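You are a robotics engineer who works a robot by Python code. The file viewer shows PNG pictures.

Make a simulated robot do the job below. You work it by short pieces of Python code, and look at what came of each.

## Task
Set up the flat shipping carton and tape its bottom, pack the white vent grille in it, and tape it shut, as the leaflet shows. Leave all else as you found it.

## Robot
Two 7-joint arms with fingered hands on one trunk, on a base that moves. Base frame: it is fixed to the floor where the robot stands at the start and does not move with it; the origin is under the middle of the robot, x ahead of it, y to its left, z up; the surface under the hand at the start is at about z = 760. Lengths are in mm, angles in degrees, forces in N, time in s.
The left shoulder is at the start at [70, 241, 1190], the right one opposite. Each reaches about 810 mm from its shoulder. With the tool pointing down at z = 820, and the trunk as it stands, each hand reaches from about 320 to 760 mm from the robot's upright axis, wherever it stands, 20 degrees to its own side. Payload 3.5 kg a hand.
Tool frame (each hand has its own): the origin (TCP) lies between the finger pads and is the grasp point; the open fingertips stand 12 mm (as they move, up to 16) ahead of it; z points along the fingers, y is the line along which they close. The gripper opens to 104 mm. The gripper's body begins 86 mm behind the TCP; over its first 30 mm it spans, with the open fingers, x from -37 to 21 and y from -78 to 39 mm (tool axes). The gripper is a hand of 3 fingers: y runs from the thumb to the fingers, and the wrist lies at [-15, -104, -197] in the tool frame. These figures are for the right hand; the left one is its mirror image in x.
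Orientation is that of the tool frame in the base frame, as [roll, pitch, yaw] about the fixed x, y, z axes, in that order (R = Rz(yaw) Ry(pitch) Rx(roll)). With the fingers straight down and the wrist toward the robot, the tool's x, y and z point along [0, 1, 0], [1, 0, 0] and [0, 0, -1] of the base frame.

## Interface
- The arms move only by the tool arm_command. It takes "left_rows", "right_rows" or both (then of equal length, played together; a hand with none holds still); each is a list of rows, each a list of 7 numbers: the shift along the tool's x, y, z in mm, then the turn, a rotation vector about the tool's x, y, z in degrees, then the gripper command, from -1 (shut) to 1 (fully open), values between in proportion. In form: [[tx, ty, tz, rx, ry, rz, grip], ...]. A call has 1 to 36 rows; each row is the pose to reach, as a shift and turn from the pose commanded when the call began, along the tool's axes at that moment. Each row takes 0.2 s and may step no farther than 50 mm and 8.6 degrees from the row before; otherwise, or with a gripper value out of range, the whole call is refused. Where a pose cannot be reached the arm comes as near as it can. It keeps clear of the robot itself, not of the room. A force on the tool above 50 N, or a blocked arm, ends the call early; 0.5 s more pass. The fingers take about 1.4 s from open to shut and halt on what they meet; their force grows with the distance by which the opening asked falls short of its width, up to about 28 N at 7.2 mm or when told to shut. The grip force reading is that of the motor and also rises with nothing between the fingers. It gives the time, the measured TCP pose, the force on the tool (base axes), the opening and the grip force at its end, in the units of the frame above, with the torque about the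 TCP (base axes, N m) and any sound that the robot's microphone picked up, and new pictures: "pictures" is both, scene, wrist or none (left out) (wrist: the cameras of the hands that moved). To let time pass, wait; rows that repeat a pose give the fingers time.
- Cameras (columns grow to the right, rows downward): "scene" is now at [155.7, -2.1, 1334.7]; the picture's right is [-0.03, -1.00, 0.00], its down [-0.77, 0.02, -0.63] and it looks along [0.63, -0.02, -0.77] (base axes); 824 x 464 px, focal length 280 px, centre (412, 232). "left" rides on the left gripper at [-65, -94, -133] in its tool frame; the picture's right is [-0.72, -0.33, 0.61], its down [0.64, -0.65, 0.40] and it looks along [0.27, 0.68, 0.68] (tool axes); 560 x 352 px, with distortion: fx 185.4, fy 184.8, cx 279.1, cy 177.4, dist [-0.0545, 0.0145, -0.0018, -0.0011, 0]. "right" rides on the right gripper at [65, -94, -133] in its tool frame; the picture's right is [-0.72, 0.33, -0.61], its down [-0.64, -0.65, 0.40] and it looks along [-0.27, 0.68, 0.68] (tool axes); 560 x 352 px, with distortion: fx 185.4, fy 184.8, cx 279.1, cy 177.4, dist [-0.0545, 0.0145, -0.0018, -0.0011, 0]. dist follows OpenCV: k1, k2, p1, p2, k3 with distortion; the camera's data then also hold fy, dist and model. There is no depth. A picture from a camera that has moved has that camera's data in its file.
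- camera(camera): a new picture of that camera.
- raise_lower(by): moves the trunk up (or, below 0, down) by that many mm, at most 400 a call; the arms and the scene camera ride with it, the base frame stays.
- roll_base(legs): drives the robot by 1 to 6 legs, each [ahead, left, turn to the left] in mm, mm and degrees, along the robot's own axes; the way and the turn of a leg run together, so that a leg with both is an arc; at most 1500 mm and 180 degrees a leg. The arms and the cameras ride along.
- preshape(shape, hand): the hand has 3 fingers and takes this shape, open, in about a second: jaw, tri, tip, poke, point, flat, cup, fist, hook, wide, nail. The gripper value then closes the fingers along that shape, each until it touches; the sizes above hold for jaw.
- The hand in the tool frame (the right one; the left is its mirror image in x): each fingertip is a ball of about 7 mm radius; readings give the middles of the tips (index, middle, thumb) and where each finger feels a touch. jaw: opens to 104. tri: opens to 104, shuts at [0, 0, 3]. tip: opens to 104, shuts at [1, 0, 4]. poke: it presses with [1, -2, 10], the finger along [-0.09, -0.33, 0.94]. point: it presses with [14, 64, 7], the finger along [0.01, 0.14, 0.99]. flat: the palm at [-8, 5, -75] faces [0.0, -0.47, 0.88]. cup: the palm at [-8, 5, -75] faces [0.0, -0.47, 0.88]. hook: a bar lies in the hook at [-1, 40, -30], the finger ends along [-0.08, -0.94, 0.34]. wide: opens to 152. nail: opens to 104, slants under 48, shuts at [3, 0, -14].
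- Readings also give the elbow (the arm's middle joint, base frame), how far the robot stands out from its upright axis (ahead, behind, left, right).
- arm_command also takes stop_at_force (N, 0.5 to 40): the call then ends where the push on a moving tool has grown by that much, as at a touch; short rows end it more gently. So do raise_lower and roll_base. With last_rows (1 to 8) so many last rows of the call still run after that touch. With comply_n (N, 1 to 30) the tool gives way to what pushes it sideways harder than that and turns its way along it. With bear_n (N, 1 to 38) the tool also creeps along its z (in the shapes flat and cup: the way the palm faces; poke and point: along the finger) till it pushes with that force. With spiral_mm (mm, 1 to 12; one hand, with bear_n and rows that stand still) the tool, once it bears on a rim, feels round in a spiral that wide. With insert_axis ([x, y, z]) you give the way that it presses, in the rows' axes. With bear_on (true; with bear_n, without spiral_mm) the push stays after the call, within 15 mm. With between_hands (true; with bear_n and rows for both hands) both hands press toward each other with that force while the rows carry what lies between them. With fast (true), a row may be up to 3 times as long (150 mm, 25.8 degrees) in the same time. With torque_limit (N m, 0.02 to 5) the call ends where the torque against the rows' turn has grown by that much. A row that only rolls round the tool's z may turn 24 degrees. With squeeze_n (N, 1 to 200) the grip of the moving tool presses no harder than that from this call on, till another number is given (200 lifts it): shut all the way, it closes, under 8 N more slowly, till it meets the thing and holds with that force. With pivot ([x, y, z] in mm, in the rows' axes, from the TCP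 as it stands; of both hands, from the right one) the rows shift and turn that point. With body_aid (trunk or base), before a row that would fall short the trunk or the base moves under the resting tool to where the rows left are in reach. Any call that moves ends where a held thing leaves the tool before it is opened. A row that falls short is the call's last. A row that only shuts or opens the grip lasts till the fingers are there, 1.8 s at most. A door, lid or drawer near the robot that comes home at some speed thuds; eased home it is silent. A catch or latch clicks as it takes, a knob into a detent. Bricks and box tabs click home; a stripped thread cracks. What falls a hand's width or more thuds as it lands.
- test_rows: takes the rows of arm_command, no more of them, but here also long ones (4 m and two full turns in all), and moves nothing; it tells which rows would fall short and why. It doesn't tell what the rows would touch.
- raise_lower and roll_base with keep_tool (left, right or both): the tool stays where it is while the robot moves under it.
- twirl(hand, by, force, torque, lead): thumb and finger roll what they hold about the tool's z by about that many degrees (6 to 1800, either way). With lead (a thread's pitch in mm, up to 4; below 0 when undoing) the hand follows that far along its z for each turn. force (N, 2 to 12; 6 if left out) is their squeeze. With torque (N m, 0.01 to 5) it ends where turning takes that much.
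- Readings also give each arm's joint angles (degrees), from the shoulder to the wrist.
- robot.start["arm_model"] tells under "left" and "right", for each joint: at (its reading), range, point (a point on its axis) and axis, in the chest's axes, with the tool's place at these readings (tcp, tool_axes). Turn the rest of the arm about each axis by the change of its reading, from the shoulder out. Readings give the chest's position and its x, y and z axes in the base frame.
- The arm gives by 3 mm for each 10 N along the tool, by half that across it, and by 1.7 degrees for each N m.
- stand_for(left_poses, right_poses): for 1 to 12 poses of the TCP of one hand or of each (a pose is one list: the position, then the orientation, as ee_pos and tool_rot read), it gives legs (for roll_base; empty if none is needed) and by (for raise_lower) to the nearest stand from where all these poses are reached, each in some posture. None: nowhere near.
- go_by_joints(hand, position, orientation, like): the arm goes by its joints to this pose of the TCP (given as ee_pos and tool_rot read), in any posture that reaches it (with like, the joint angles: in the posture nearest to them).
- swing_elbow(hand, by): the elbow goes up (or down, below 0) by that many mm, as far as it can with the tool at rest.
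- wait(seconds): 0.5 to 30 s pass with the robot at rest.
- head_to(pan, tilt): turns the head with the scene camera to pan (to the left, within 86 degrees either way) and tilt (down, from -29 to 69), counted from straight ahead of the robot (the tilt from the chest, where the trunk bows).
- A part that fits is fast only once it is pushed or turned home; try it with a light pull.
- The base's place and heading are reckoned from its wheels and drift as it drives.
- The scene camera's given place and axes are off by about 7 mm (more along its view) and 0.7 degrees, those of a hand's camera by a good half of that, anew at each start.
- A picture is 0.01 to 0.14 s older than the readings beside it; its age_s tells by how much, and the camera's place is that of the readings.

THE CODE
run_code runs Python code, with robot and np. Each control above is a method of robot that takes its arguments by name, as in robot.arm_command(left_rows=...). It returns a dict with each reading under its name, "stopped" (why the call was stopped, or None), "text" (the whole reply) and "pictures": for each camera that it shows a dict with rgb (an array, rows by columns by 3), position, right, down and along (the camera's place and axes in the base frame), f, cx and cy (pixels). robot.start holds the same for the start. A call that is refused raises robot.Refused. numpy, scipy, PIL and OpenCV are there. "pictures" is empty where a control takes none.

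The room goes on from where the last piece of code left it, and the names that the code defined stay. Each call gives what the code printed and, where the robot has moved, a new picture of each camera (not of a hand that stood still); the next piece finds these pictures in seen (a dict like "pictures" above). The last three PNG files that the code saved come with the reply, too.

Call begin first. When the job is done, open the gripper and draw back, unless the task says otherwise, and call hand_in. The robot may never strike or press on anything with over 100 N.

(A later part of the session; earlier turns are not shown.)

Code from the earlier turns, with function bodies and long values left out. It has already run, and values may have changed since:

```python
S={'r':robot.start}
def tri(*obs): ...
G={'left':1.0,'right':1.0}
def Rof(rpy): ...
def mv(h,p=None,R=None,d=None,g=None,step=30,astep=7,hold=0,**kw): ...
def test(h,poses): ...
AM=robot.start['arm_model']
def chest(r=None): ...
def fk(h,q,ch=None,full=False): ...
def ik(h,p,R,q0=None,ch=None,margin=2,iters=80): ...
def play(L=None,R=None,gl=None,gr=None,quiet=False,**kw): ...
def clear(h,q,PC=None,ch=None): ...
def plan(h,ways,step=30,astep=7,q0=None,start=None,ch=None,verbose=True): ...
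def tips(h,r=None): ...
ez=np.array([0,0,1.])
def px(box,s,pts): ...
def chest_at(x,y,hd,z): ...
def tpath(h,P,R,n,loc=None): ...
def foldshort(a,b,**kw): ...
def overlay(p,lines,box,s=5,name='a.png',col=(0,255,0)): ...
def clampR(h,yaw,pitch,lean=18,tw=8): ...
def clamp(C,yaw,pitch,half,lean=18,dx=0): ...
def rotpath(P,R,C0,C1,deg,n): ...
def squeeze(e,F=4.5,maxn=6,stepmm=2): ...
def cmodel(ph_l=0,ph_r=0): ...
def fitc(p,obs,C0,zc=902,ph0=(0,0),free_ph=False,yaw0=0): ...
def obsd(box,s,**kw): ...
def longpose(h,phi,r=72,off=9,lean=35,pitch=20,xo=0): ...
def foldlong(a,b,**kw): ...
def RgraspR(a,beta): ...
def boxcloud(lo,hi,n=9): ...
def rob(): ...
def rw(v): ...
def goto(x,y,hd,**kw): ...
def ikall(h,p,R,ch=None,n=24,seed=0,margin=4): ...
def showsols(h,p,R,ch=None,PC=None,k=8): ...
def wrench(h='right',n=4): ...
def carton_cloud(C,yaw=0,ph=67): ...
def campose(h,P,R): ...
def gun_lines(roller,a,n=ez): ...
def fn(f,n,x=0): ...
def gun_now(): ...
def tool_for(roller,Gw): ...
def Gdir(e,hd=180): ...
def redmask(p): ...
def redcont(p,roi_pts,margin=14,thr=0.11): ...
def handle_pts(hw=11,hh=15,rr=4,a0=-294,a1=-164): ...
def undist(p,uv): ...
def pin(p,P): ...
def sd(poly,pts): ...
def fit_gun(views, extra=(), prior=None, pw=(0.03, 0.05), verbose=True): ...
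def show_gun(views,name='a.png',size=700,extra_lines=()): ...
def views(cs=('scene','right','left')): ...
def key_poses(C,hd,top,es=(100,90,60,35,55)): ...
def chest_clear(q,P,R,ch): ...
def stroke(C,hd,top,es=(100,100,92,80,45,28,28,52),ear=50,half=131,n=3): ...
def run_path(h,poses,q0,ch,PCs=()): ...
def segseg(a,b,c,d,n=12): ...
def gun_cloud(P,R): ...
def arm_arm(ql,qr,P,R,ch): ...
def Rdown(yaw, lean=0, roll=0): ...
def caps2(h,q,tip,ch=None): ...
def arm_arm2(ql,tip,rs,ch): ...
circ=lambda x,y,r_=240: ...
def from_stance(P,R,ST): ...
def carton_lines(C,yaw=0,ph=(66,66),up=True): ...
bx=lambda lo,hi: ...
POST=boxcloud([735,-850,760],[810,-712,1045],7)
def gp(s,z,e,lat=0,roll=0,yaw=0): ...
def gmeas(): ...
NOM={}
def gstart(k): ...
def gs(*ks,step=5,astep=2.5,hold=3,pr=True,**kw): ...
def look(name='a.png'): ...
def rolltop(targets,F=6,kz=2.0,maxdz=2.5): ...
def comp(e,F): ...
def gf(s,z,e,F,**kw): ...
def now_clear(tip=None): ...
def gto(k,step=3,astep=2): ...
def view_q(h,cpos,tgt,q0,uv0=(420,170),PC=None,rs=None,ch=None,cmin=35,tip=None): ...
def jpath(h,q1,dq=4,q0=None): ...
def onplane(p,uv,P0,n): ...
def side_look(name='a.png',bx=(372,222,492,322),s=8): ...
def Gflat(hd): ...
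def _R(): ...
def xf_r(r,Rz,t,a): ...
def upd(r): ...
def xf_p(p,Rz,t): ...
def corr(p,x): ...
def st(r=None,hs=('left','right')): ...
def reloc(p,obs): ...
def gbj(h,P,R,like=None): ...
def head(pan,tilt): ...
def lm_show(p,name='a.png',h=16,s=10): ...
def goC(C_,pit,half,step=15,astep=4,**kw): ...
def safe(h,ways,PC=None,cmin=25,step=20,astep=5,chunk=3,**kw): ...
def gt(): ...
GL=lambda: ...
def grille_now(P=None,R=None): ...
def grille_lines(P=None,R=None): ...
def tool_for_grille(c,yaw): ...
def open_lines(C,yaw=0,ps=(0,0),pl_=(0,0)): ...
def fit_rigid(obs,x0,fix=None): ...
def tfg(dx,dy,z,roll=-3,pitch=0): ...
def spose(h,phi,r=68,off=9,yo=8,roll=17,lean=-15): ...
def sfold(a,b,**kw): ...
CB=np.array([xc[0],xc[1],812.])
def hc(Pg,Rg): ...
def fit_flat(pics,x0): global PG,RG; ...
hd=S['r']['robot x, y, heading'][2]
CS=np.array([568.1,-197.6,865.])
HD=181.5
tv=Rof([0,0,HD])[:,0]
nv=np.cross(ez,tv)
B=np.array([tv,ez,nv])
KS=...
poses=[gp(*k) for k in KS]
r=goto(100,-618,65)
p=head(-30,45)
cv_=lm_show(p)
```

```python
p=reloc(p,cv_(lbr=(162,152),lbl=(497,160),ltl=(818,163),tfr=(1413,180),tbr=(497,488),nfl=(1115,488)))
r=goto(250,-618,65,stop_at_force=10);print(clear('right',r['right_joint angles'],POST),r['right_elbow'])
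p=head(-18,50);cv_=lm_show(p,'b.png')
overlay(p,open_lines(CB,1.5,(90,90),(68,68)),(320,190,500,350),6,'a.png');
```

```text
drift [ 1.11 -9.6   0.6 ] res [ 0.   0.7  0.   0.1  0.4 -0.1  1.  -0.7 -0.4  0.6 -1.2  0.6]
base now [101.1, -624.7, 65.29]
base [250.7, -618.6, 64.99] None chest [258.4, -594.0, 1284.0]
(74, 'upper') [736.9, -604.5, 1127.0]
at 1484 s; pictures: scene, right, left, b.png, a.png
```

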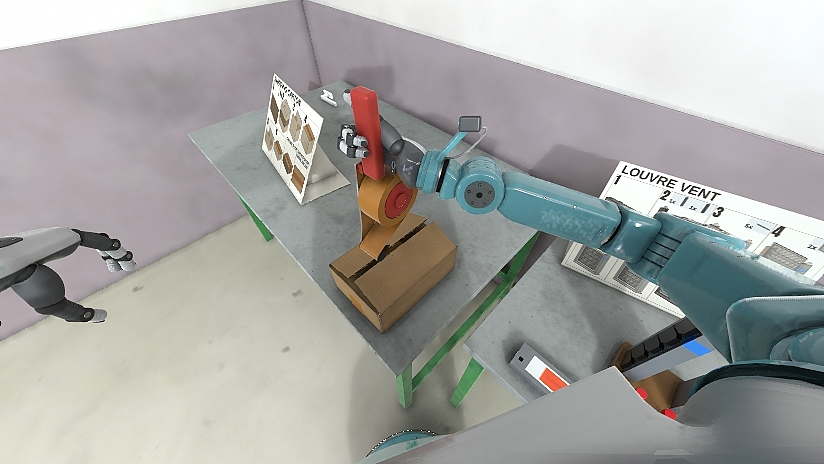

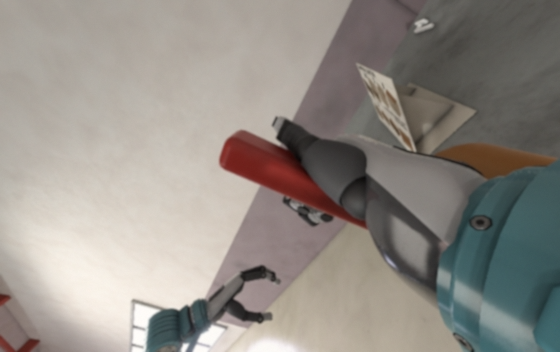

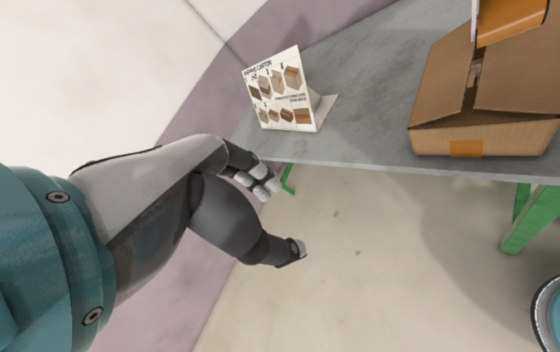

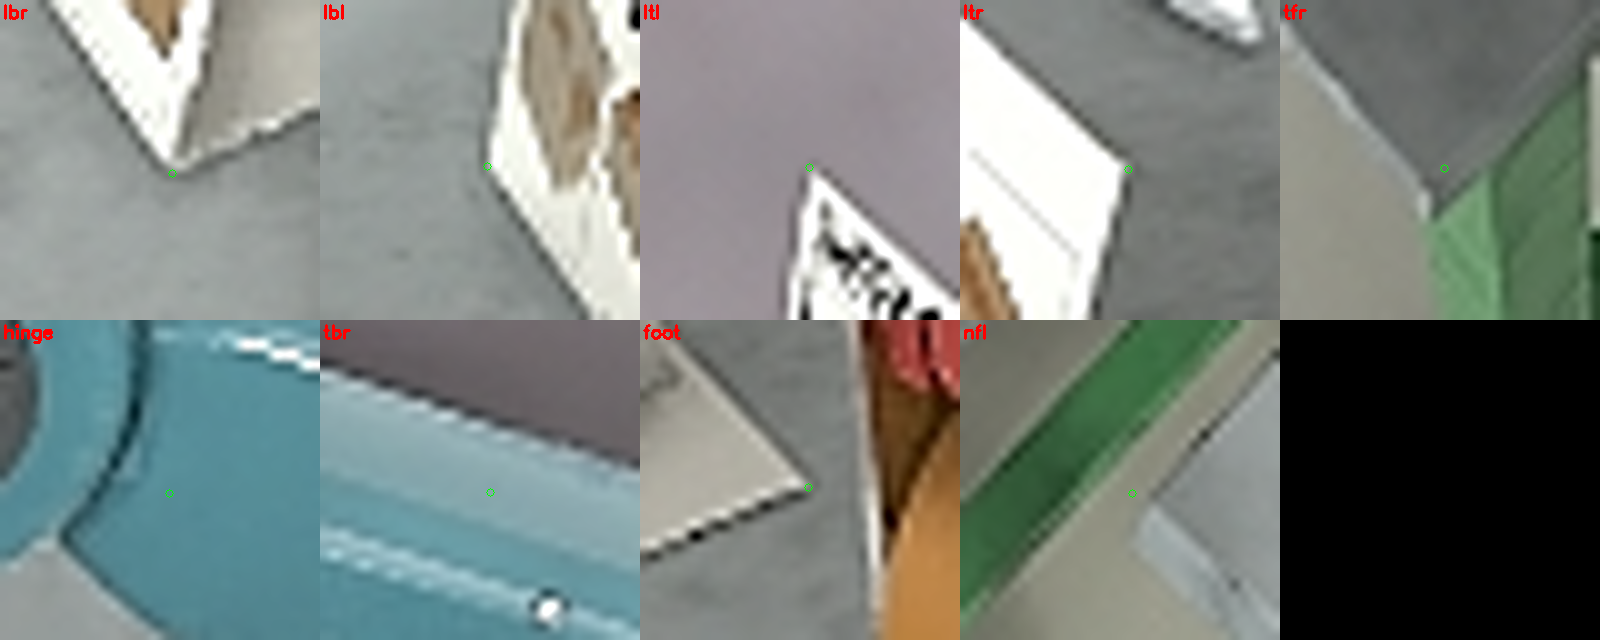

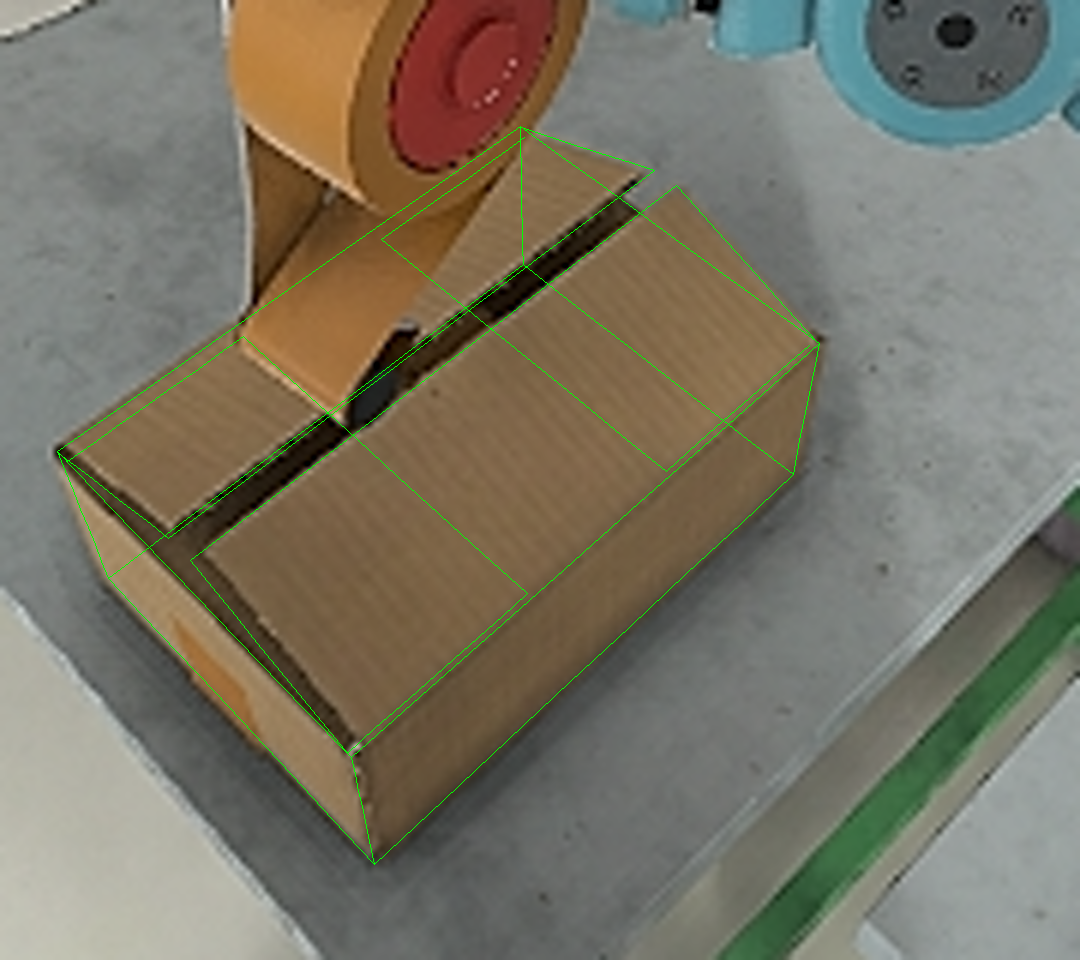

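```python
r=upd(robot.raise_lower(by=-25));print(r['chest position'],r['right_elbow'],clear('right',r['right_joint angles'],POST),gmeas().round(1))
pl=plan('right',[gp(-100,100,92),gp(-185,90,95),gp(-175,-48,99),gp(-125,-48,99)],step=20,astep=4)
q=S['r']['right_joint angles']
for P,R in pl[::3]:
    q,e=ik('right',P,R,q);print(q.round(),round(e,1),clear('right',q,POST),fk('right',q,None,True)[2][3].round())
print(test('right',pl[:36]))
RH1=Rdown(48,1);PH1=CS+60*tv+[0,0,12];showsols('left',PH1,RH1,k=5);print(PH1, G)
```

```text
[260.5, -588.5, 1258.2] [705.1, -610.9, 1057.4] (49, 'upper') [71.8 95.6 89.9 21.1]
  [ 652. -168. 1203.] q [ 37.  37. -17.  91. 120. -37.  42.] err 0.1 leaflet (354, 'fing')
  [ 749. -165. 1194.] q [ 45.  34. -12.  66. 128. -55.  31.] err 0.1 leaflet (354, 'fing')
  [ 756. -165. 1055.] q [ 48.  24.  -8.  31. 132. -72.   6.] err 0.2 leaflet (329, 'fing')
  [ 706. -166. 1055.] q [ 35.  23.  -8.  55. 132. -60.  12.] err 0.2 leaflet (318, 'fing')
[ 38.  41. -40. 115.  92. -13.  72.] 0.1 (43, 'upper') [ 716. -613. 1067.]
[ 35.  40. -31. 108. 110. -20.  54.] 0.0 (36, 'upper') [ 713. -620. 1061.]
[ 35.  38. -23. 100. 117. -29.  46.] 0.2 (39, 'upper') [ 709. -617. 1058.]
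[ 37.  37. -18.  91. 122. -36.  41.] 0.1 (49, 'upper') [ 711. -607. 1062.]
[ 41.  36. -14.  77. 127. -47.  35.] 0.3 (65, 'upper') [ 713. -592. 1071.]
[ 44.  34. -12.  63. 130. -56.  28.] 0.2 (83, 'upper') [ 711. -574. 1077.]
[ 43.  29. -10.  52. 132. -61.  18.] 0.3 (95, 'upper') [ 695. -563. 1065.]
[ 48.  24.  -9.  31. 133. -71.   6.] 0.1 (126, 'upper') [ 684. -532. 1074.]
[ 36.  24.  -9.  55. 133. -59.  12.] 0.0 (97, 'upper') [ 663. -572. 1031.]
every row is in reach
right fingertips at the last pose, as now bent (base frame): [[752.0, -281.0, 1041.0], [749.0, -280.0, 1024.0], [795.0, -228.0, 1070.0]]
   q [ 24. -17. -31.  87. -15. -75.  16.] elbow [ 194. -408.  996.] marg 6 (368, 'fing') 
   q [ 23. -19. -29.  86. -16. -74.  14.] elbow [ 199. -416.  997.] marg 4 (368, 'fing') 
   q [ 53.   6. -72.  86.  16. -75.  57.] elbow [ 145. -259. 1059.] marg 29 (368, 'fing') 
   q [ 66.   8. -89.  87.  26. -70.  71.] elbow [ 151. -223. 1110.] marg 31 (368, 'fing') 
   q [ 102.   -9. -138.   86. -133.   43.  -68.] elbow [ 234. -228. 1273.] marg 9 (368, 'fing') 
[ 508.12 -199.17  877.  ] {'left': 0.1, 'right': -1.0}
at 1485 s; pictures: scene, right, left
```

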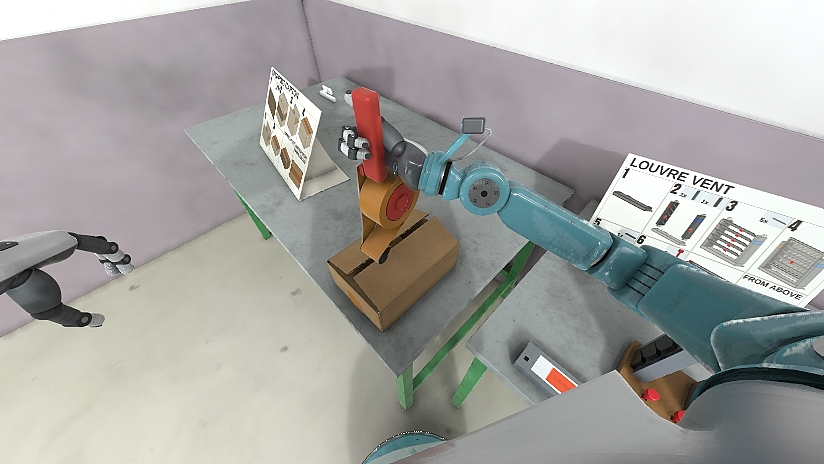

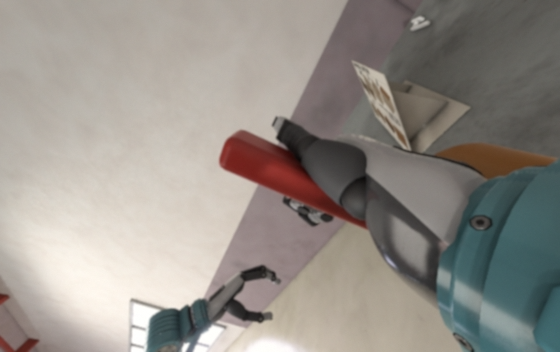

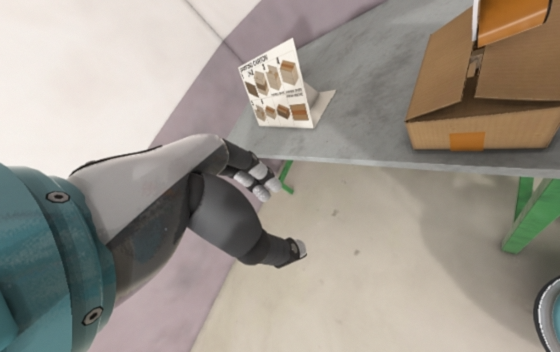

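```python
print(POST.min(0),POST.max(0),len(POST))
KS=[(-125,-48,100),(-125,0,100),(-120,13,98),(-70,12,92),(-12,12,90),(30,12,87),(75,12,84),(88,12,60),(96,12,45),(110,12,30),(135,8,24),(143,-20,24),(143,-58,24),(143,-54,40),(143,-54,56)]
q=np.array([36,24,-9,55,133,-59,12.])
for k in KS:
    P,R=gp(*k);q,e=ik('right',P,R,q,iters=60);s=ikall('right',P,R,n=14)
    print(k,q.round(),round(e,1),clear('right',q,POST)[0],fk('right',q,None,True)[2][3].round(),'chest',round(chest_clear(q,P,R,chest())),'worst',min(clear('right',a[0],POST)[0] for a in s))
```

```text
[ 735. -850.  760.] [ 810. -712. 1045.] 343
(-125, -48, 100) [ 36.  24.  -9.  53. 134. -60.  12.] 0.2 99 [ 664. -570. 1033.] chest 348 worst 76
(-125, 0, 100) [ 35.  27. -10.  64. 132. -54.  21.] 0.1 81 [ 676. -584. 1037.] chest 345 worst 57
(-120, 13, 98) [ 34.  29. -11.  70. 131. -50.  23.] 0.0 73 [ 678. -591. 1036.] chest 334 worst 49
(-70, 12, 92) [ 28.  29. -16.  87. 124. -38.  26.] 0.0 61 [ 668. -614. 1020.] chest 278 worst 31
(-12, 12, 90) [ 25.  29. -23.  98. 117. -27.  31.] 0.0 57 [ 660. -624. 1012.] chest 229 worst 30
(30, 12, 87) [ 27.  31. -33. 104. 107. -16.  39.] 0.0 54 [ 666. -623. 1017.] chest 196 worst 39
(75, 12, 84) [ 48.  41. -69. 109. 110.  11.  46.] 0.1 71 [ 721. -587. 1083.] chest 168 worst 57
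(88, 12, 60) [  74.   30. -102.  114.  145.   37.    4.] 0.2 173 [ 708. -494. 1151.] chest 124 worst 109
(96, 12, 45) [  79.   17. -111.  112.  155.   49.  -10.] 0.0 215 [ 664. -445. 1163.] chest 98 worst 144
(110, 12, 30) [  66.    9. -104.  105.  162.   54.  -39.] 0.7 215 [ 614. -442. 1105.] chest 72 worst 178
(135, 8, 24) [  59.    2. -101.   98.  162.   56.  -51.] 0.2 222 [ 574. -446. 1074.] chest 55 worst 200
(143, -20, 24) [  56.    0. -102.   93.  158.   53.  -48.] 0.0 222 [ 561. -453. 1060.] chest 54 worst 203
(143, -58, 24) [  52.   -0. -103.   86.  151.   49.  -44.] 0.0 220 [ 550. -464. 1045.] chest 57 worst 205
(143, -54, 40) [ 53.   9. -97.  97. 149.  43. -33.] 0.2 192 [ 598. -481. 1049.] chest 76 worst 178
(143, -54, 56) [ 49.  18. -88. 103. 143.  32. -19.] 0.2 155 [ 636. -514. 1045.] chest 99 worst 146
at 1485 s; pictures: none, as the robot has not moved
```

```python
r=upd(robot.swing_elbow(hand='right',by=50))
pl=plan('right',[gp(-100,100,92),gp(-185,90,95)],step=15,astep=4,verbose=False);r=play(R=pl+[pl[-1]]*2);print(r['right_elbow'],clear('right',r['right_joint angles'],POST))
RH1=Rdown(48+1.5,1);PH1=CS+62*tv+[0,0,70]
pl=plan('left',[(PH1+[-120,0,70],RH1),(PH1,RH1)],step=20,astep=5)
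r=play(L=pl+[pl[-1]]*2);print(r['left_elbow'],now_clear([0,35,4]));print(((tips('left')-CS)@B.T).round(1))
V=views(('scene','left','right'));PG,RG=fit_gun(V);show_gun(V,'a.png',600)
overlay(V[1][0],open_lines(CB,1.5,(90,90),(68,68)),(100,0,560,352),3,'b.png');
```

```text
R [748.3, -165.4, 1194.0] [-25.8, -65.6, 1.09] F [0.51, 0.14, -4.57] T [0.14, 0.27, -0.02] w 0.6 gf 27.9 q [85, 54, -100, 66, 36, 49, 165] touch [[6.6, -9.8, -52.7], [-9.4, -7.3, -57.4], [19.1, -10.2, -73.7]]
[776.6, -594.5, 1216.8] (148, 'upper')
  [ 386. -199. 1005.] q [  52.   22.  -56.  123.   26. -100.   53.] err 0.0 leaflet (413, 'fing')
  [ 506. -199.  935.] q [ 53.   4. -65.  93.  16. -85.  53.] err 0.0 leaflet (368, 'fing')
L [504.1, -199.9, 934.9] [179.0, 0.0, 139.69] F [0.65, 0.4, -0.32] T [-0.02, -0.02, 0.0] w 56.2 gf 0.1 q [53, 4, -65, 94, 16, -86, 53] touch None
[149.4, -260.0, 1060.5] (206, 'thumb-gun', 0)
[[ 36.4  66.5 -21.7]
 [ 48.6  66.4 -32.5]
 [ 88.   66.5  27.3]]
gun shift(a,u,n) [0.5 0.2 2. ] rot [-0.5 -1.1  0.4] roller moved (gun axes) [0.7 1.6 6.3] npts [214, 0, 249]
crop (379, 28) scale 3.371
crop (4, 0) scale 1.714
crop (210, 2) scale 1.714
at 1495 s; pictures: scene, right, left, a.png, b.png
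```

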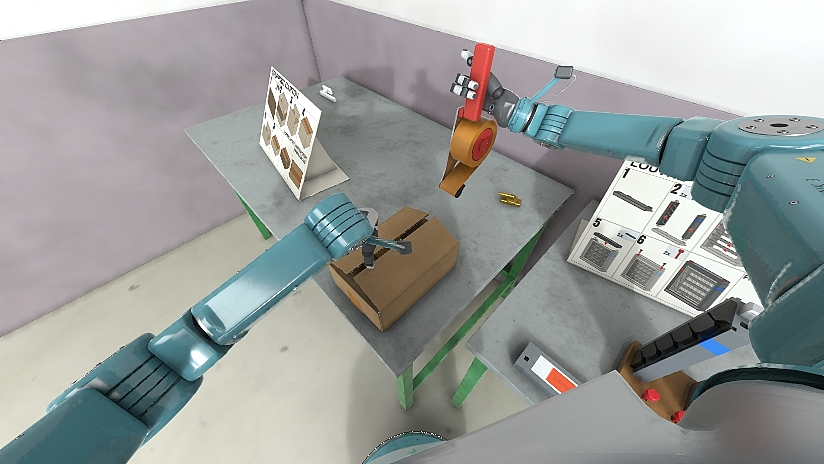

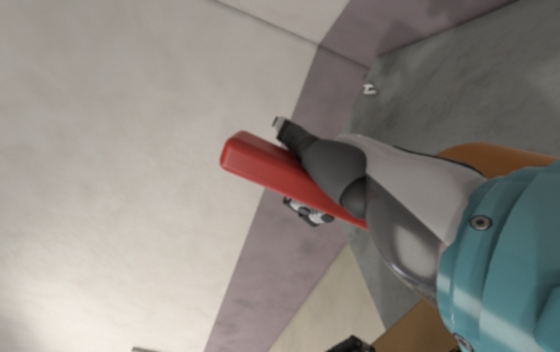

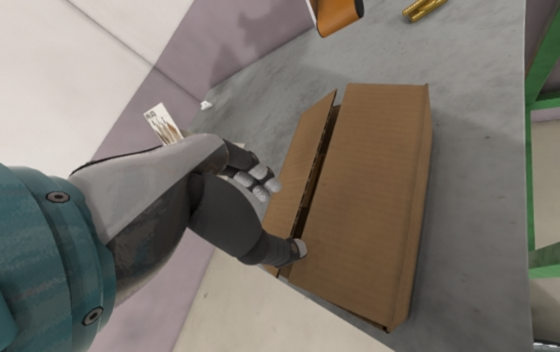

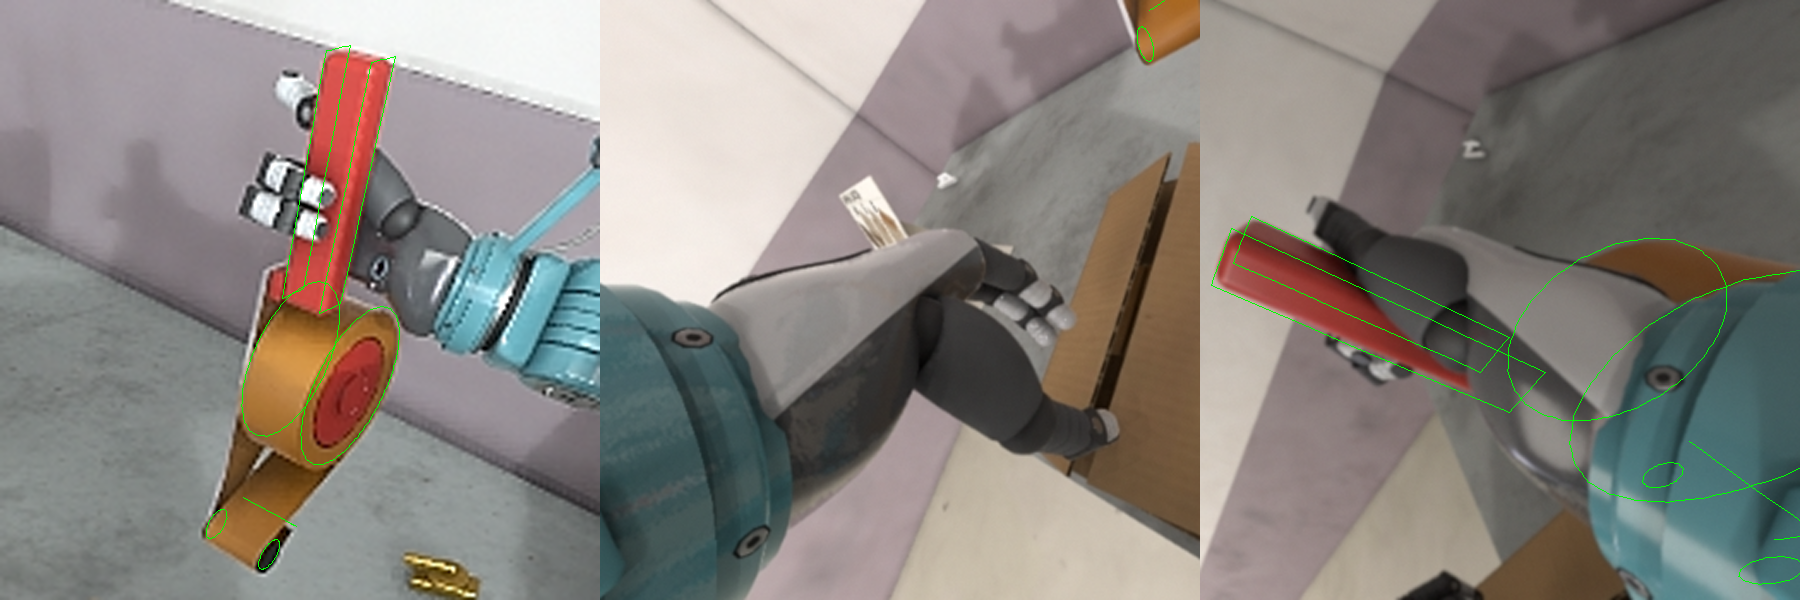

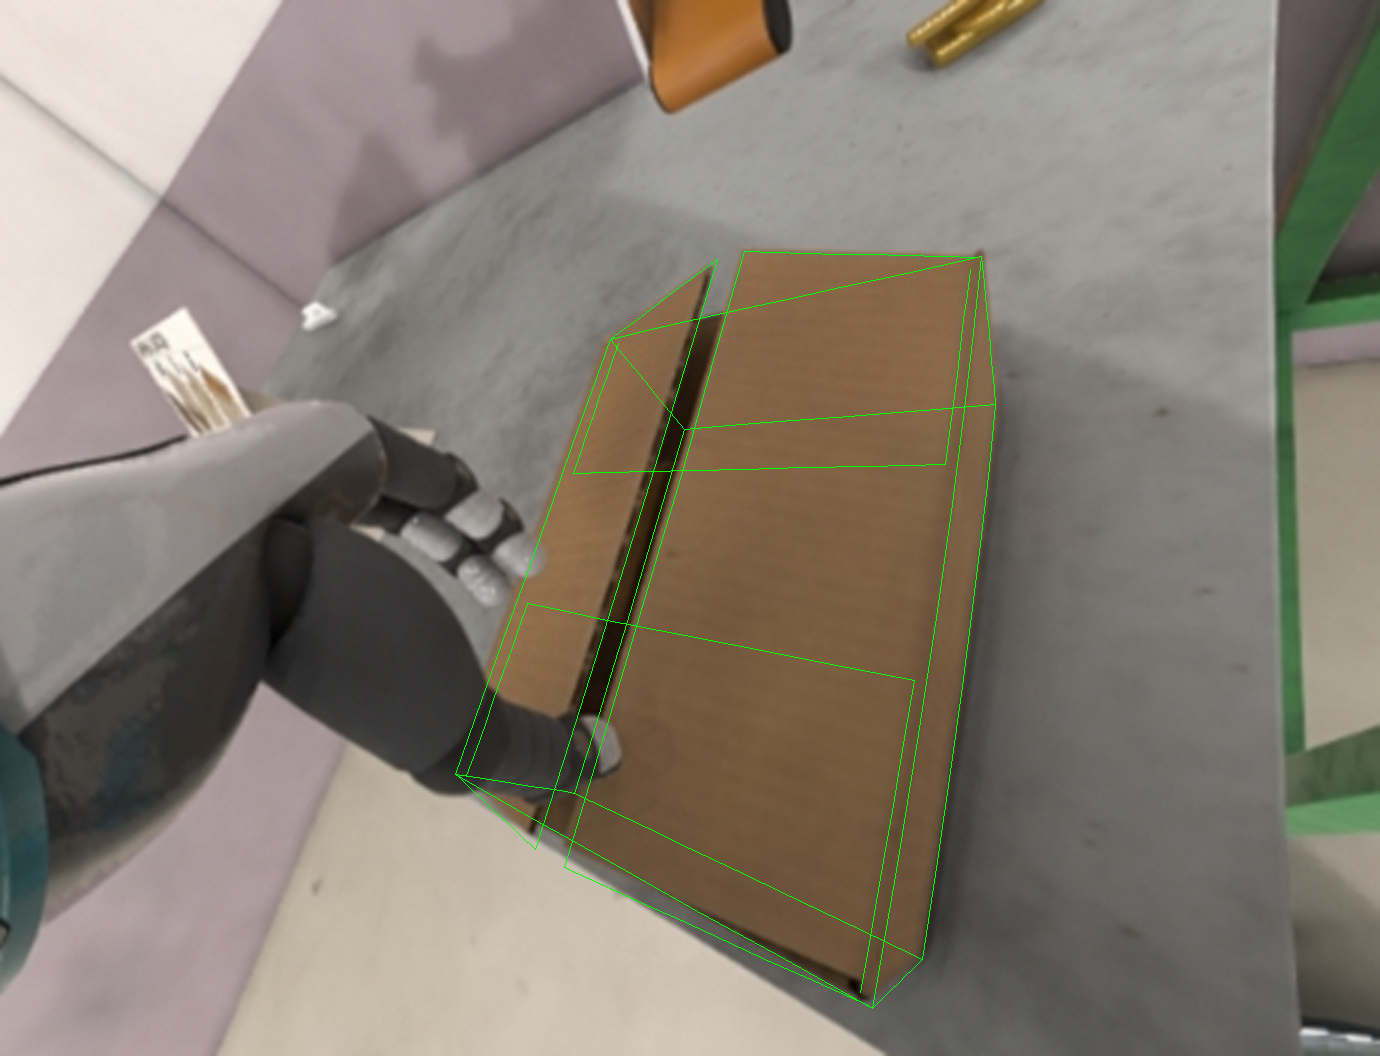

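```python
FL0,_=wrench('left',2);FR0,_=wrench('right',2);print(FL0,FR0)
for z in (905,895,886,880,877,874,872,870):
    r=mv('left',[PH1[0],PH1[1],z],RH1,step=5,hold=3,quiet=True)
    print(z,r['left_ee_pos'],r.get('left_mean force'),r['left_gripper_width'],((tips('left')-CS)@B.T).round(1).tolist())
    if r['left_mean force'][2]>14: break
print(test('right',[gp(-180,20,98),gp(-170,-48,100),gp(-120,-48,100),gp(-120,0,100)]))
```

```text
[ 0.04 -0.28 -0.05] [ 0.18  0.01 -4.17]
905 [507.5, -198.5, 905.1] [0.31, -0.12, -0.3] 56.2 [[33.0, 36.8, -23.0], [45.2, 36.7, -33.8], [84.6, 36.6, 26.0]]
895 [505.4, -201.0, 895.9] [0.16, -0.07, 2.55] 57.0 [[34.2, 26.6, -21.4], [47.0, 27.3, -31.2], [88.0, 27.0, 29.0]]
886 [506.0, -199.5, 887.1] [-0.61, -0.14, 4.55] 56.8 [[34.3, 18.5, -22.5], [46.6, 18.5, -32.8], [87.2, 18.2, 27.7]]
880 [506.7, -199.0, 880.6] [-0.86, -0.14, 5.83] 58.1 [[33.5, 12.4, -23.0], [45.8, 12.3, -33.3], [85.6, 11.0, 26.1]]
877 [506.4, -198.7, 877.3] [-0.58, 0.0, 6.01] 56.7 [[34.1, 8.7, -23.5], [46.0, 8.7, -33.5], [87.0, 10.0, 26.1]]
874 [505.9, -199.0, 877.2] [0.53, 0.52, 11.35] 56.5 [[34.6, 10.1, -22.3], [46.7, 8.7, -34.7], [86.0, 9.2, 27.0]]
872 [506.5, -198.7, 877.1] [-0.39, 1.55, 19.24] 57.4 [[33.1, 9.7, -21.8], [46.3, 9.1, -33.5], [85.5, 9.2, 26.7]]
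every row is in reach
right fingertips at the last pose, as now bent (base frame): [[753.0, -280.0, 1089.0], [750.0, -279.0, 1072.0], [797.0, -227.0, 1119.0]]
at 1507 s; pictures: scene, left
```

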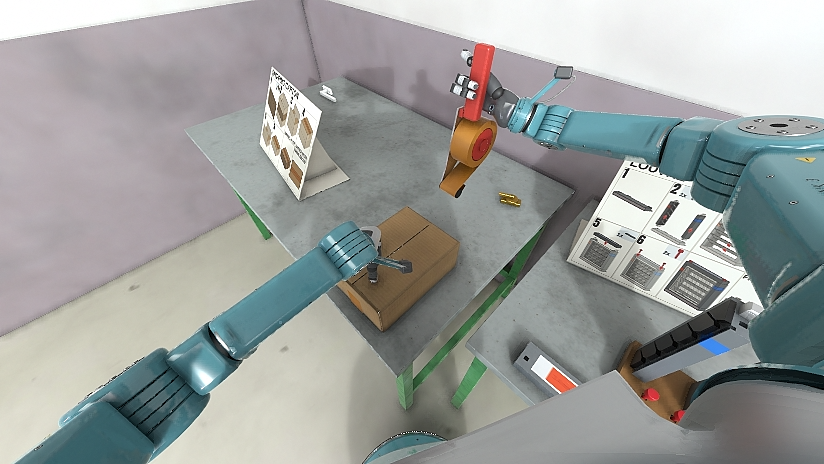

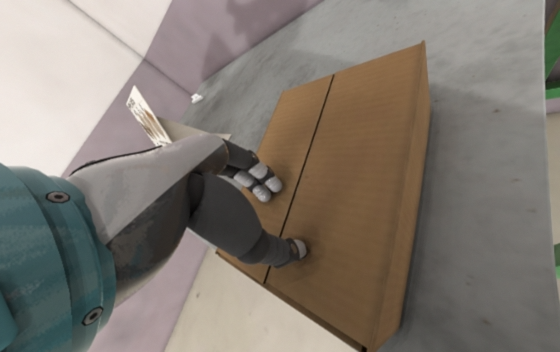

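```python
r=mv('left',d=[0,0,0.8],hold=3,quiet=True);print(r['left_mean force'])
CS[2]=867.
pl=plan('right',[gp(-180,20,98)],step=12,astep=3,verbose=False);r=play(R=pl+[pl[-1]]*2);print(r['right_elbow'])
V=views(('scene','left','right'));pS3=V[0][0];pL3=V[1][0]
seam=[[CS-130*tv,CS+130*tv],[CS-130*tv-91*nv,CS-130*tv+91*nv]]
g,Gw=gun_now();gl=gun_lines(g,Gw[:,0],Gw[:,2])
overlay(pS3,seam+[gl[1],gl[3],gl[-1]],(320,150,500,330),6,'a.png');overlay(pL3,seam+[gl[1],gl[3],gl[-1]],(230,0,450,300),4,'b.png');
```

```text
[-1.64, 1.92, 18.62]
R [759.2, -163.0, 1127.0] [-24.2, -62.4, -1.11] F [0.05, 0.03, -4.43] T [0.1, 0.26, -0.01] w 0.6 gf 28.2 q [74, 46, -98, 51, 40, 59, 162] touch [[6.8, -10.7, -52.8], [-8.6, -6.9, -57.3], [19.7, -10.4, -73.5]]
[758.1, -561.3, 1172.1]
at 1511 s; pictures: scene, right, a.png, b.png
```

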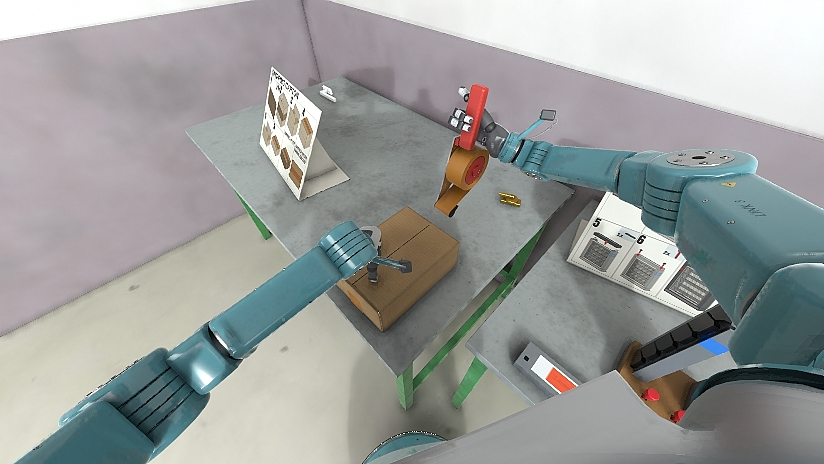

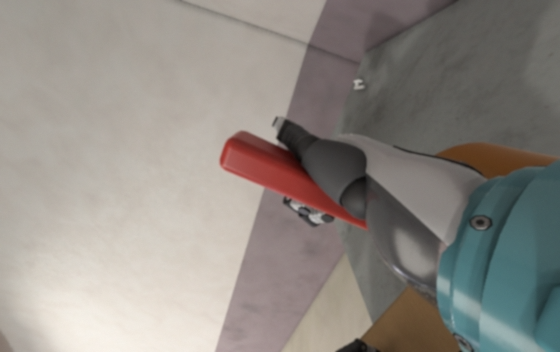

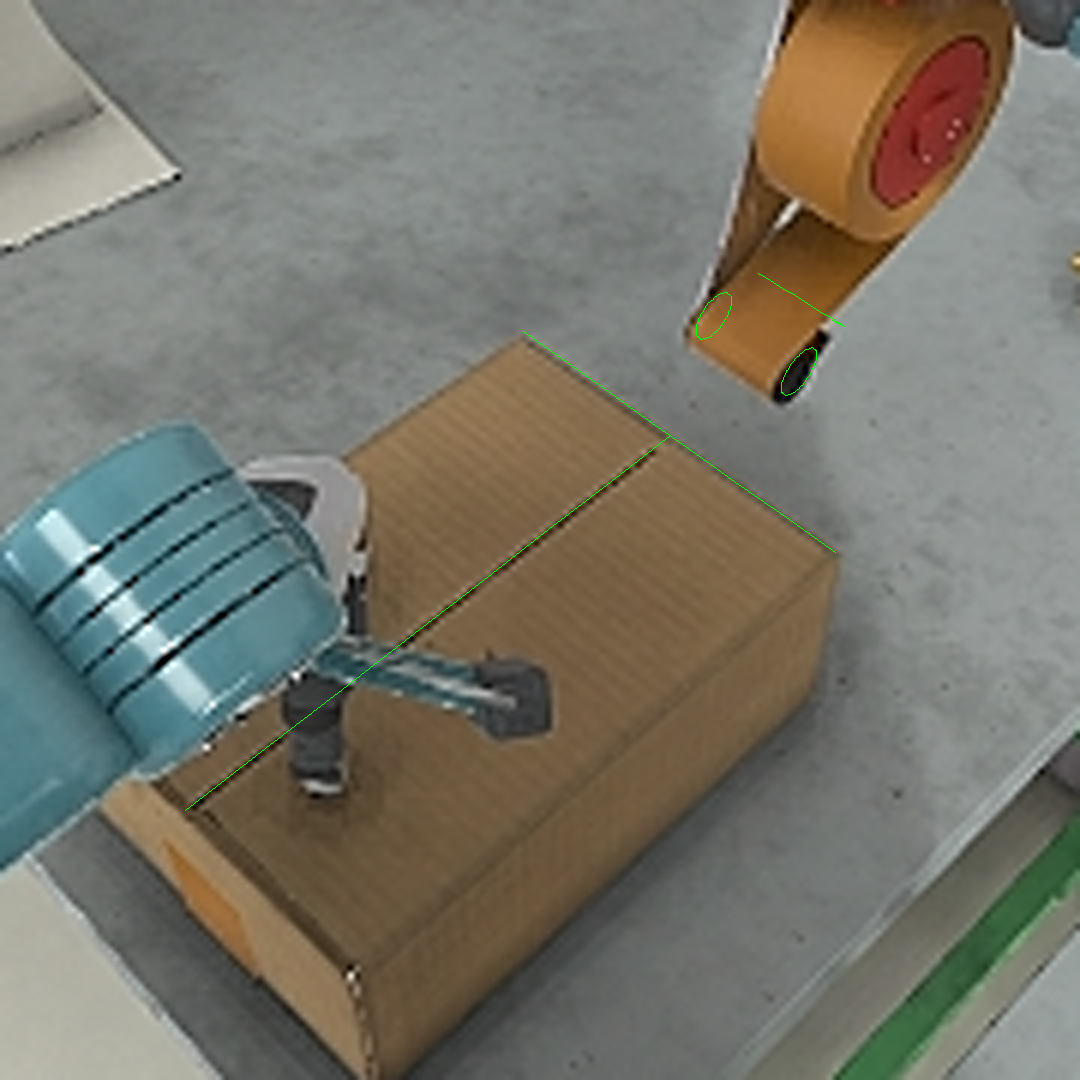

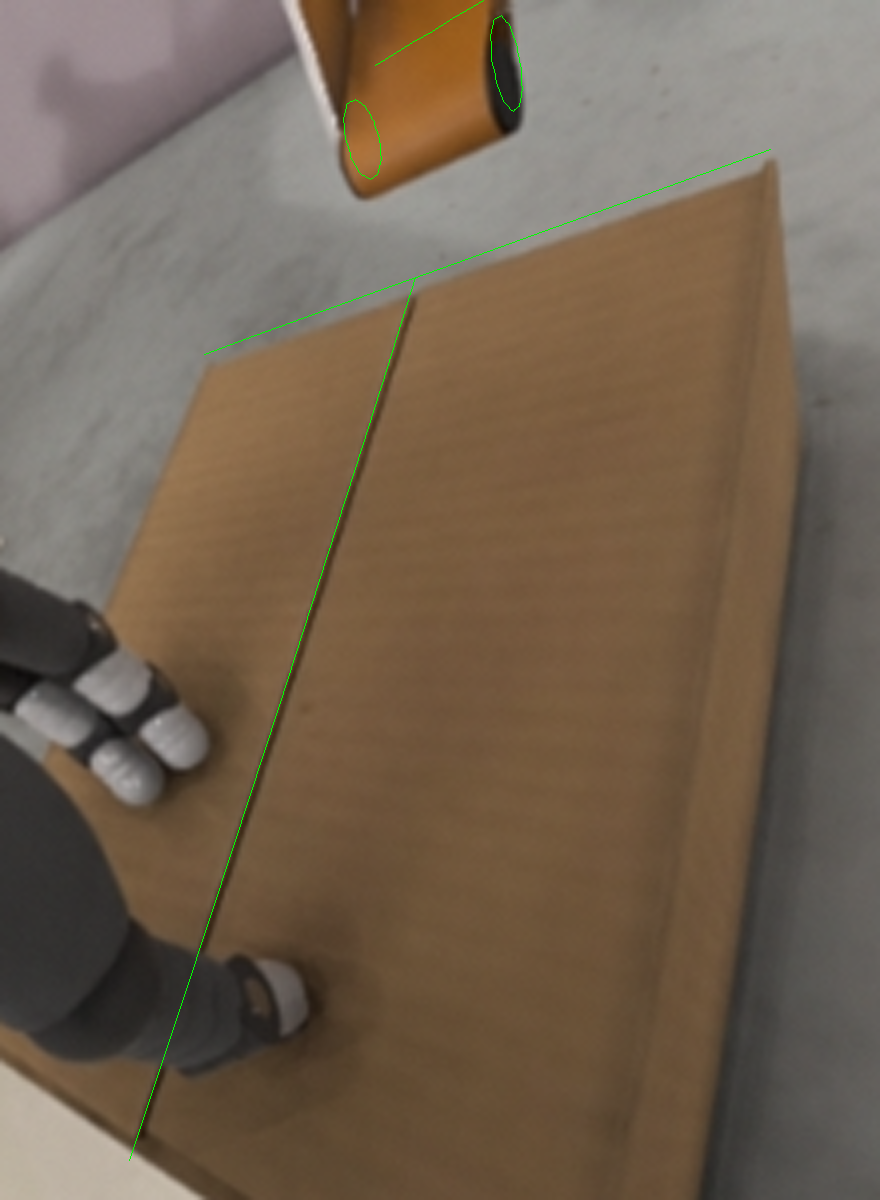

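```python
h1=px((320,150),6,[(795,377)])[0];h2=px((230,0),4,[(505,75)])[0];h3=px((230,0),4,[(361,150)])[0]
print(B@(tri((pS3,*h1),(pL3,*h2))[0]-CS) if isinstance(tri((pS3,*h1),(pL3,*h2)),tuple) else tri((pS3,*h1),(pL3,*h2)))
PG,RG=fit_gun(V,extra=[(0,[0,0,25],np.array(h1)),(1,[0,0,25],np.array(h2)),(1,[0,0,-24],np.array(h3))])
print(gmeas().round(1));print((B@gun_now()[1]).round(3))
gstart((-178,18,99))
gs(dict(s=-165,z=-44,e=100),step=5);st(None,['right'])
V=look()
```

```text
[-179.89   18.7    25.52]
gun shift(a,u,n) [ 2.6 -1.  -1.9] rot [-0.5 -0.1  0. ] roller moved (gun axes) [ 2.6 -0.9 -1.1] npts [181, 0, 249]
[-181.2   17.8   97.9   -0.4]
[[ 0.14 -0.99 -0.01]
 [-0.99 -0.14  0.  ]
 [ 0.01 -0.01  1.  ]]
meas [-179.3   18.7   98.9    1.5]
nom [-165.  -44.  100.    0.] meas [-166.6  -41.7   99.7   -2.2] F(t,z,n) [ 0.1 -0.1 -0. ] w 0.6 L [ 1.7 17.2 -1.3] {}
R [752.4, -164.4, 1067.4] [-23.0, -60.6, -2.61] F [0.11, 0.01, -4.26] T [0.08, 0.21, -0.01] w 0.6 gf 27.7 q [66, 38, -96, 38, 41, 67, 161] touch [[7.4, -9.3, -53.1], [-8.5, -7.2, -58.0], [18.7, -10.7, -73.7]]
crop (388, 184) scale 8.0
crop (259, 2) scale 4.444444444444445
at 1517 s; pictures: scene, right, a.png
```

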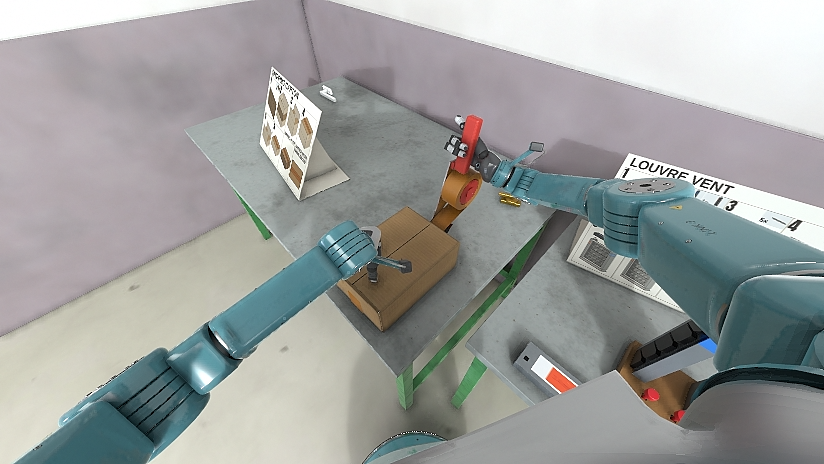

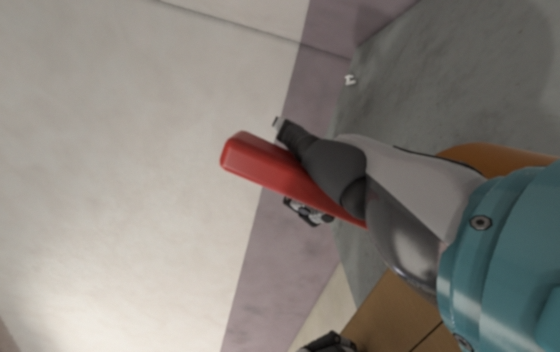

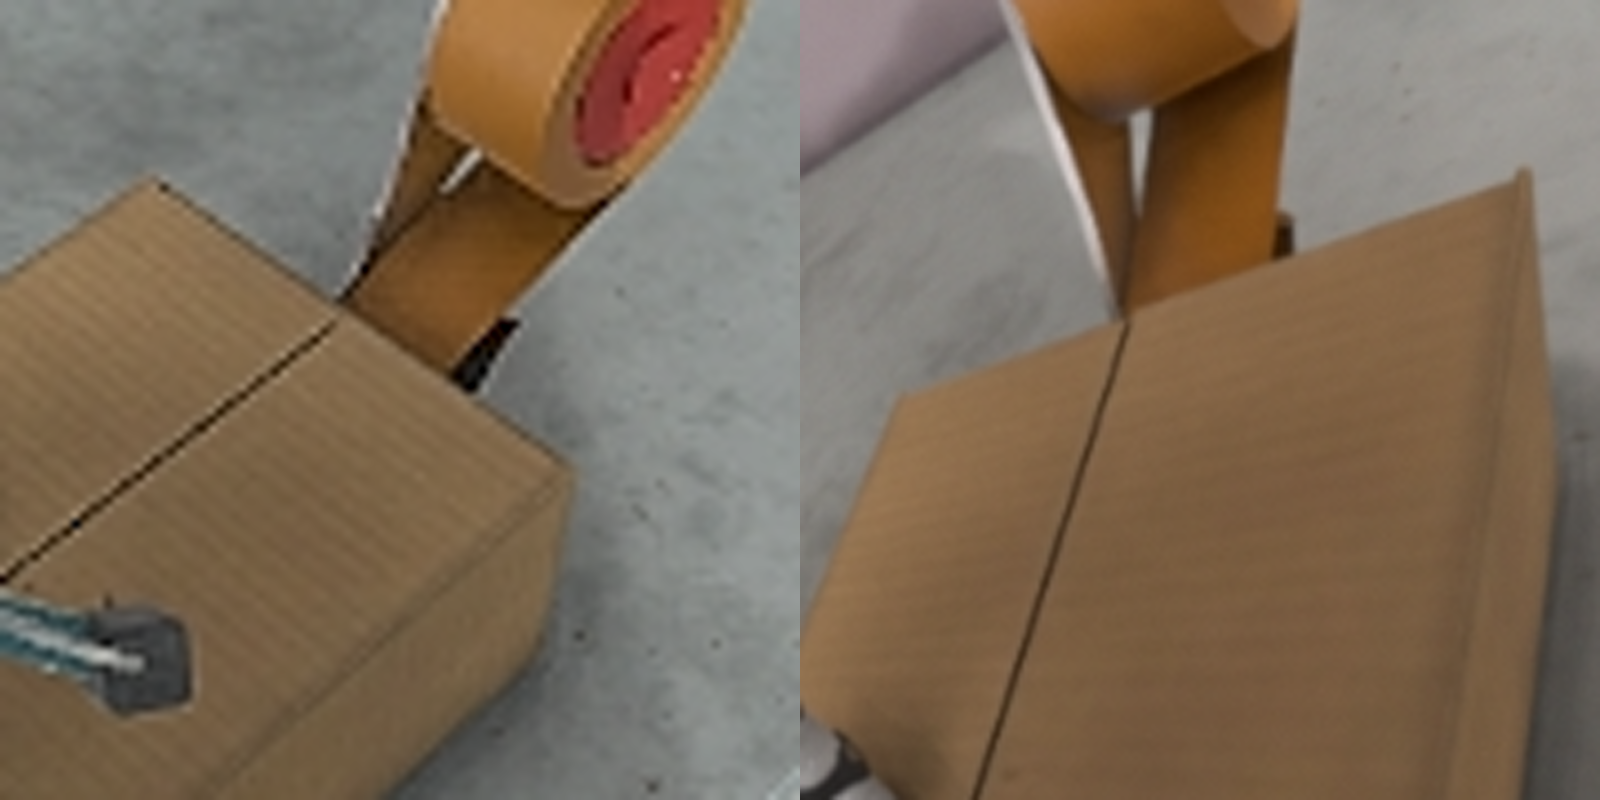

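```python
gs(dict(s=-150,z=-46,lat=1))
for s in np.arange(-146,-112,3):
    r=gs(dict(s=s),step=2)
    if NOM['F'][0]<-4.7: break
V=views(('scene','left','right'));show_gun(V,'a.png',600)
```

```text
nom [-150.  -46.  100.    1.] meas [-151.9  -44.3   99.6    0.2] F(t,z,n) [0.1 0.1 0.1] w 0.6 L [ 2.2 17.8 -2. ] {}
nom [-146.  -46.  100.    1.] meas [-146.8  -45.4   99.7    1.6] F(t,z,n) [-0.6  0.2 -0. ] w 0.6 L [ 1.4 16.8 -0.9] {}
nom [-143.  -46.  100.    1.] meas [-145.7  -46.2   99.6    1.3] F(t,z,n) [-1.2  0.2 -0.1] w 0.9 L [ 1.6 17.8 -1.4] {}
nom [-140.  -46.  100.    1.] meas [-144.1  -44.7   99.3    2.3] F(t,z,n) [-1.6 -0.  -0. ] w 0.8 L [ 1.8 17.4 -1.7] {}
nom [-137.  -46.  100.    1.] meas [-141.9  -44.8   99.2    0.3] F(t,z,n) [-2.4 -0.   0.3] w 0.9 L [ 2.3 17.6 -1.6] {}
nom [-134.  -46.  100.    1.] meas [-139.6  -45.1   98.9    1. ] F(t,z,n) [-2.8  0.5  0.2] w 0.9 L [ 2.2 17.9 -1.7] {}
nom [-131.  -46.  100.    1.] meas [-138.5  -45.4   98.7    0.6] F(t,z,n) [-3.2  0.2  0.1] w 0.9 L [ 2.4 17.9 -1.3] {}
nom [-128.  -46.  100.    1.] meas [-135.8  -45.6   98.4    2.2] F(t,z,n) [-3.9  0.5 -0.3] w 0.9 L [ 1.6 17.  -1.6] {'heard': 'rip'}
nom [-125.  -46.  100.    1.] meas [-134.4  -45.9   98.2    1.1] F(t,z,n) [-4.4  0.1 -0.2] w 0.9 L [ 1.7 17.9 -0.9] {}
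nom [-122.  -46.  100.    1.] meas [-132.8  -46.4   98.     0.3] F(t,z,n) [-5.  -0.3 -0.1] w 0.9 L [ 2.  17.8 -1.1] {}
crop (376, 111) scale 4.225
crop (7, 0) scale 1.714
crop (210, 2) scale 1.714
at 1530 s; pictures: scene, right, a.png
```

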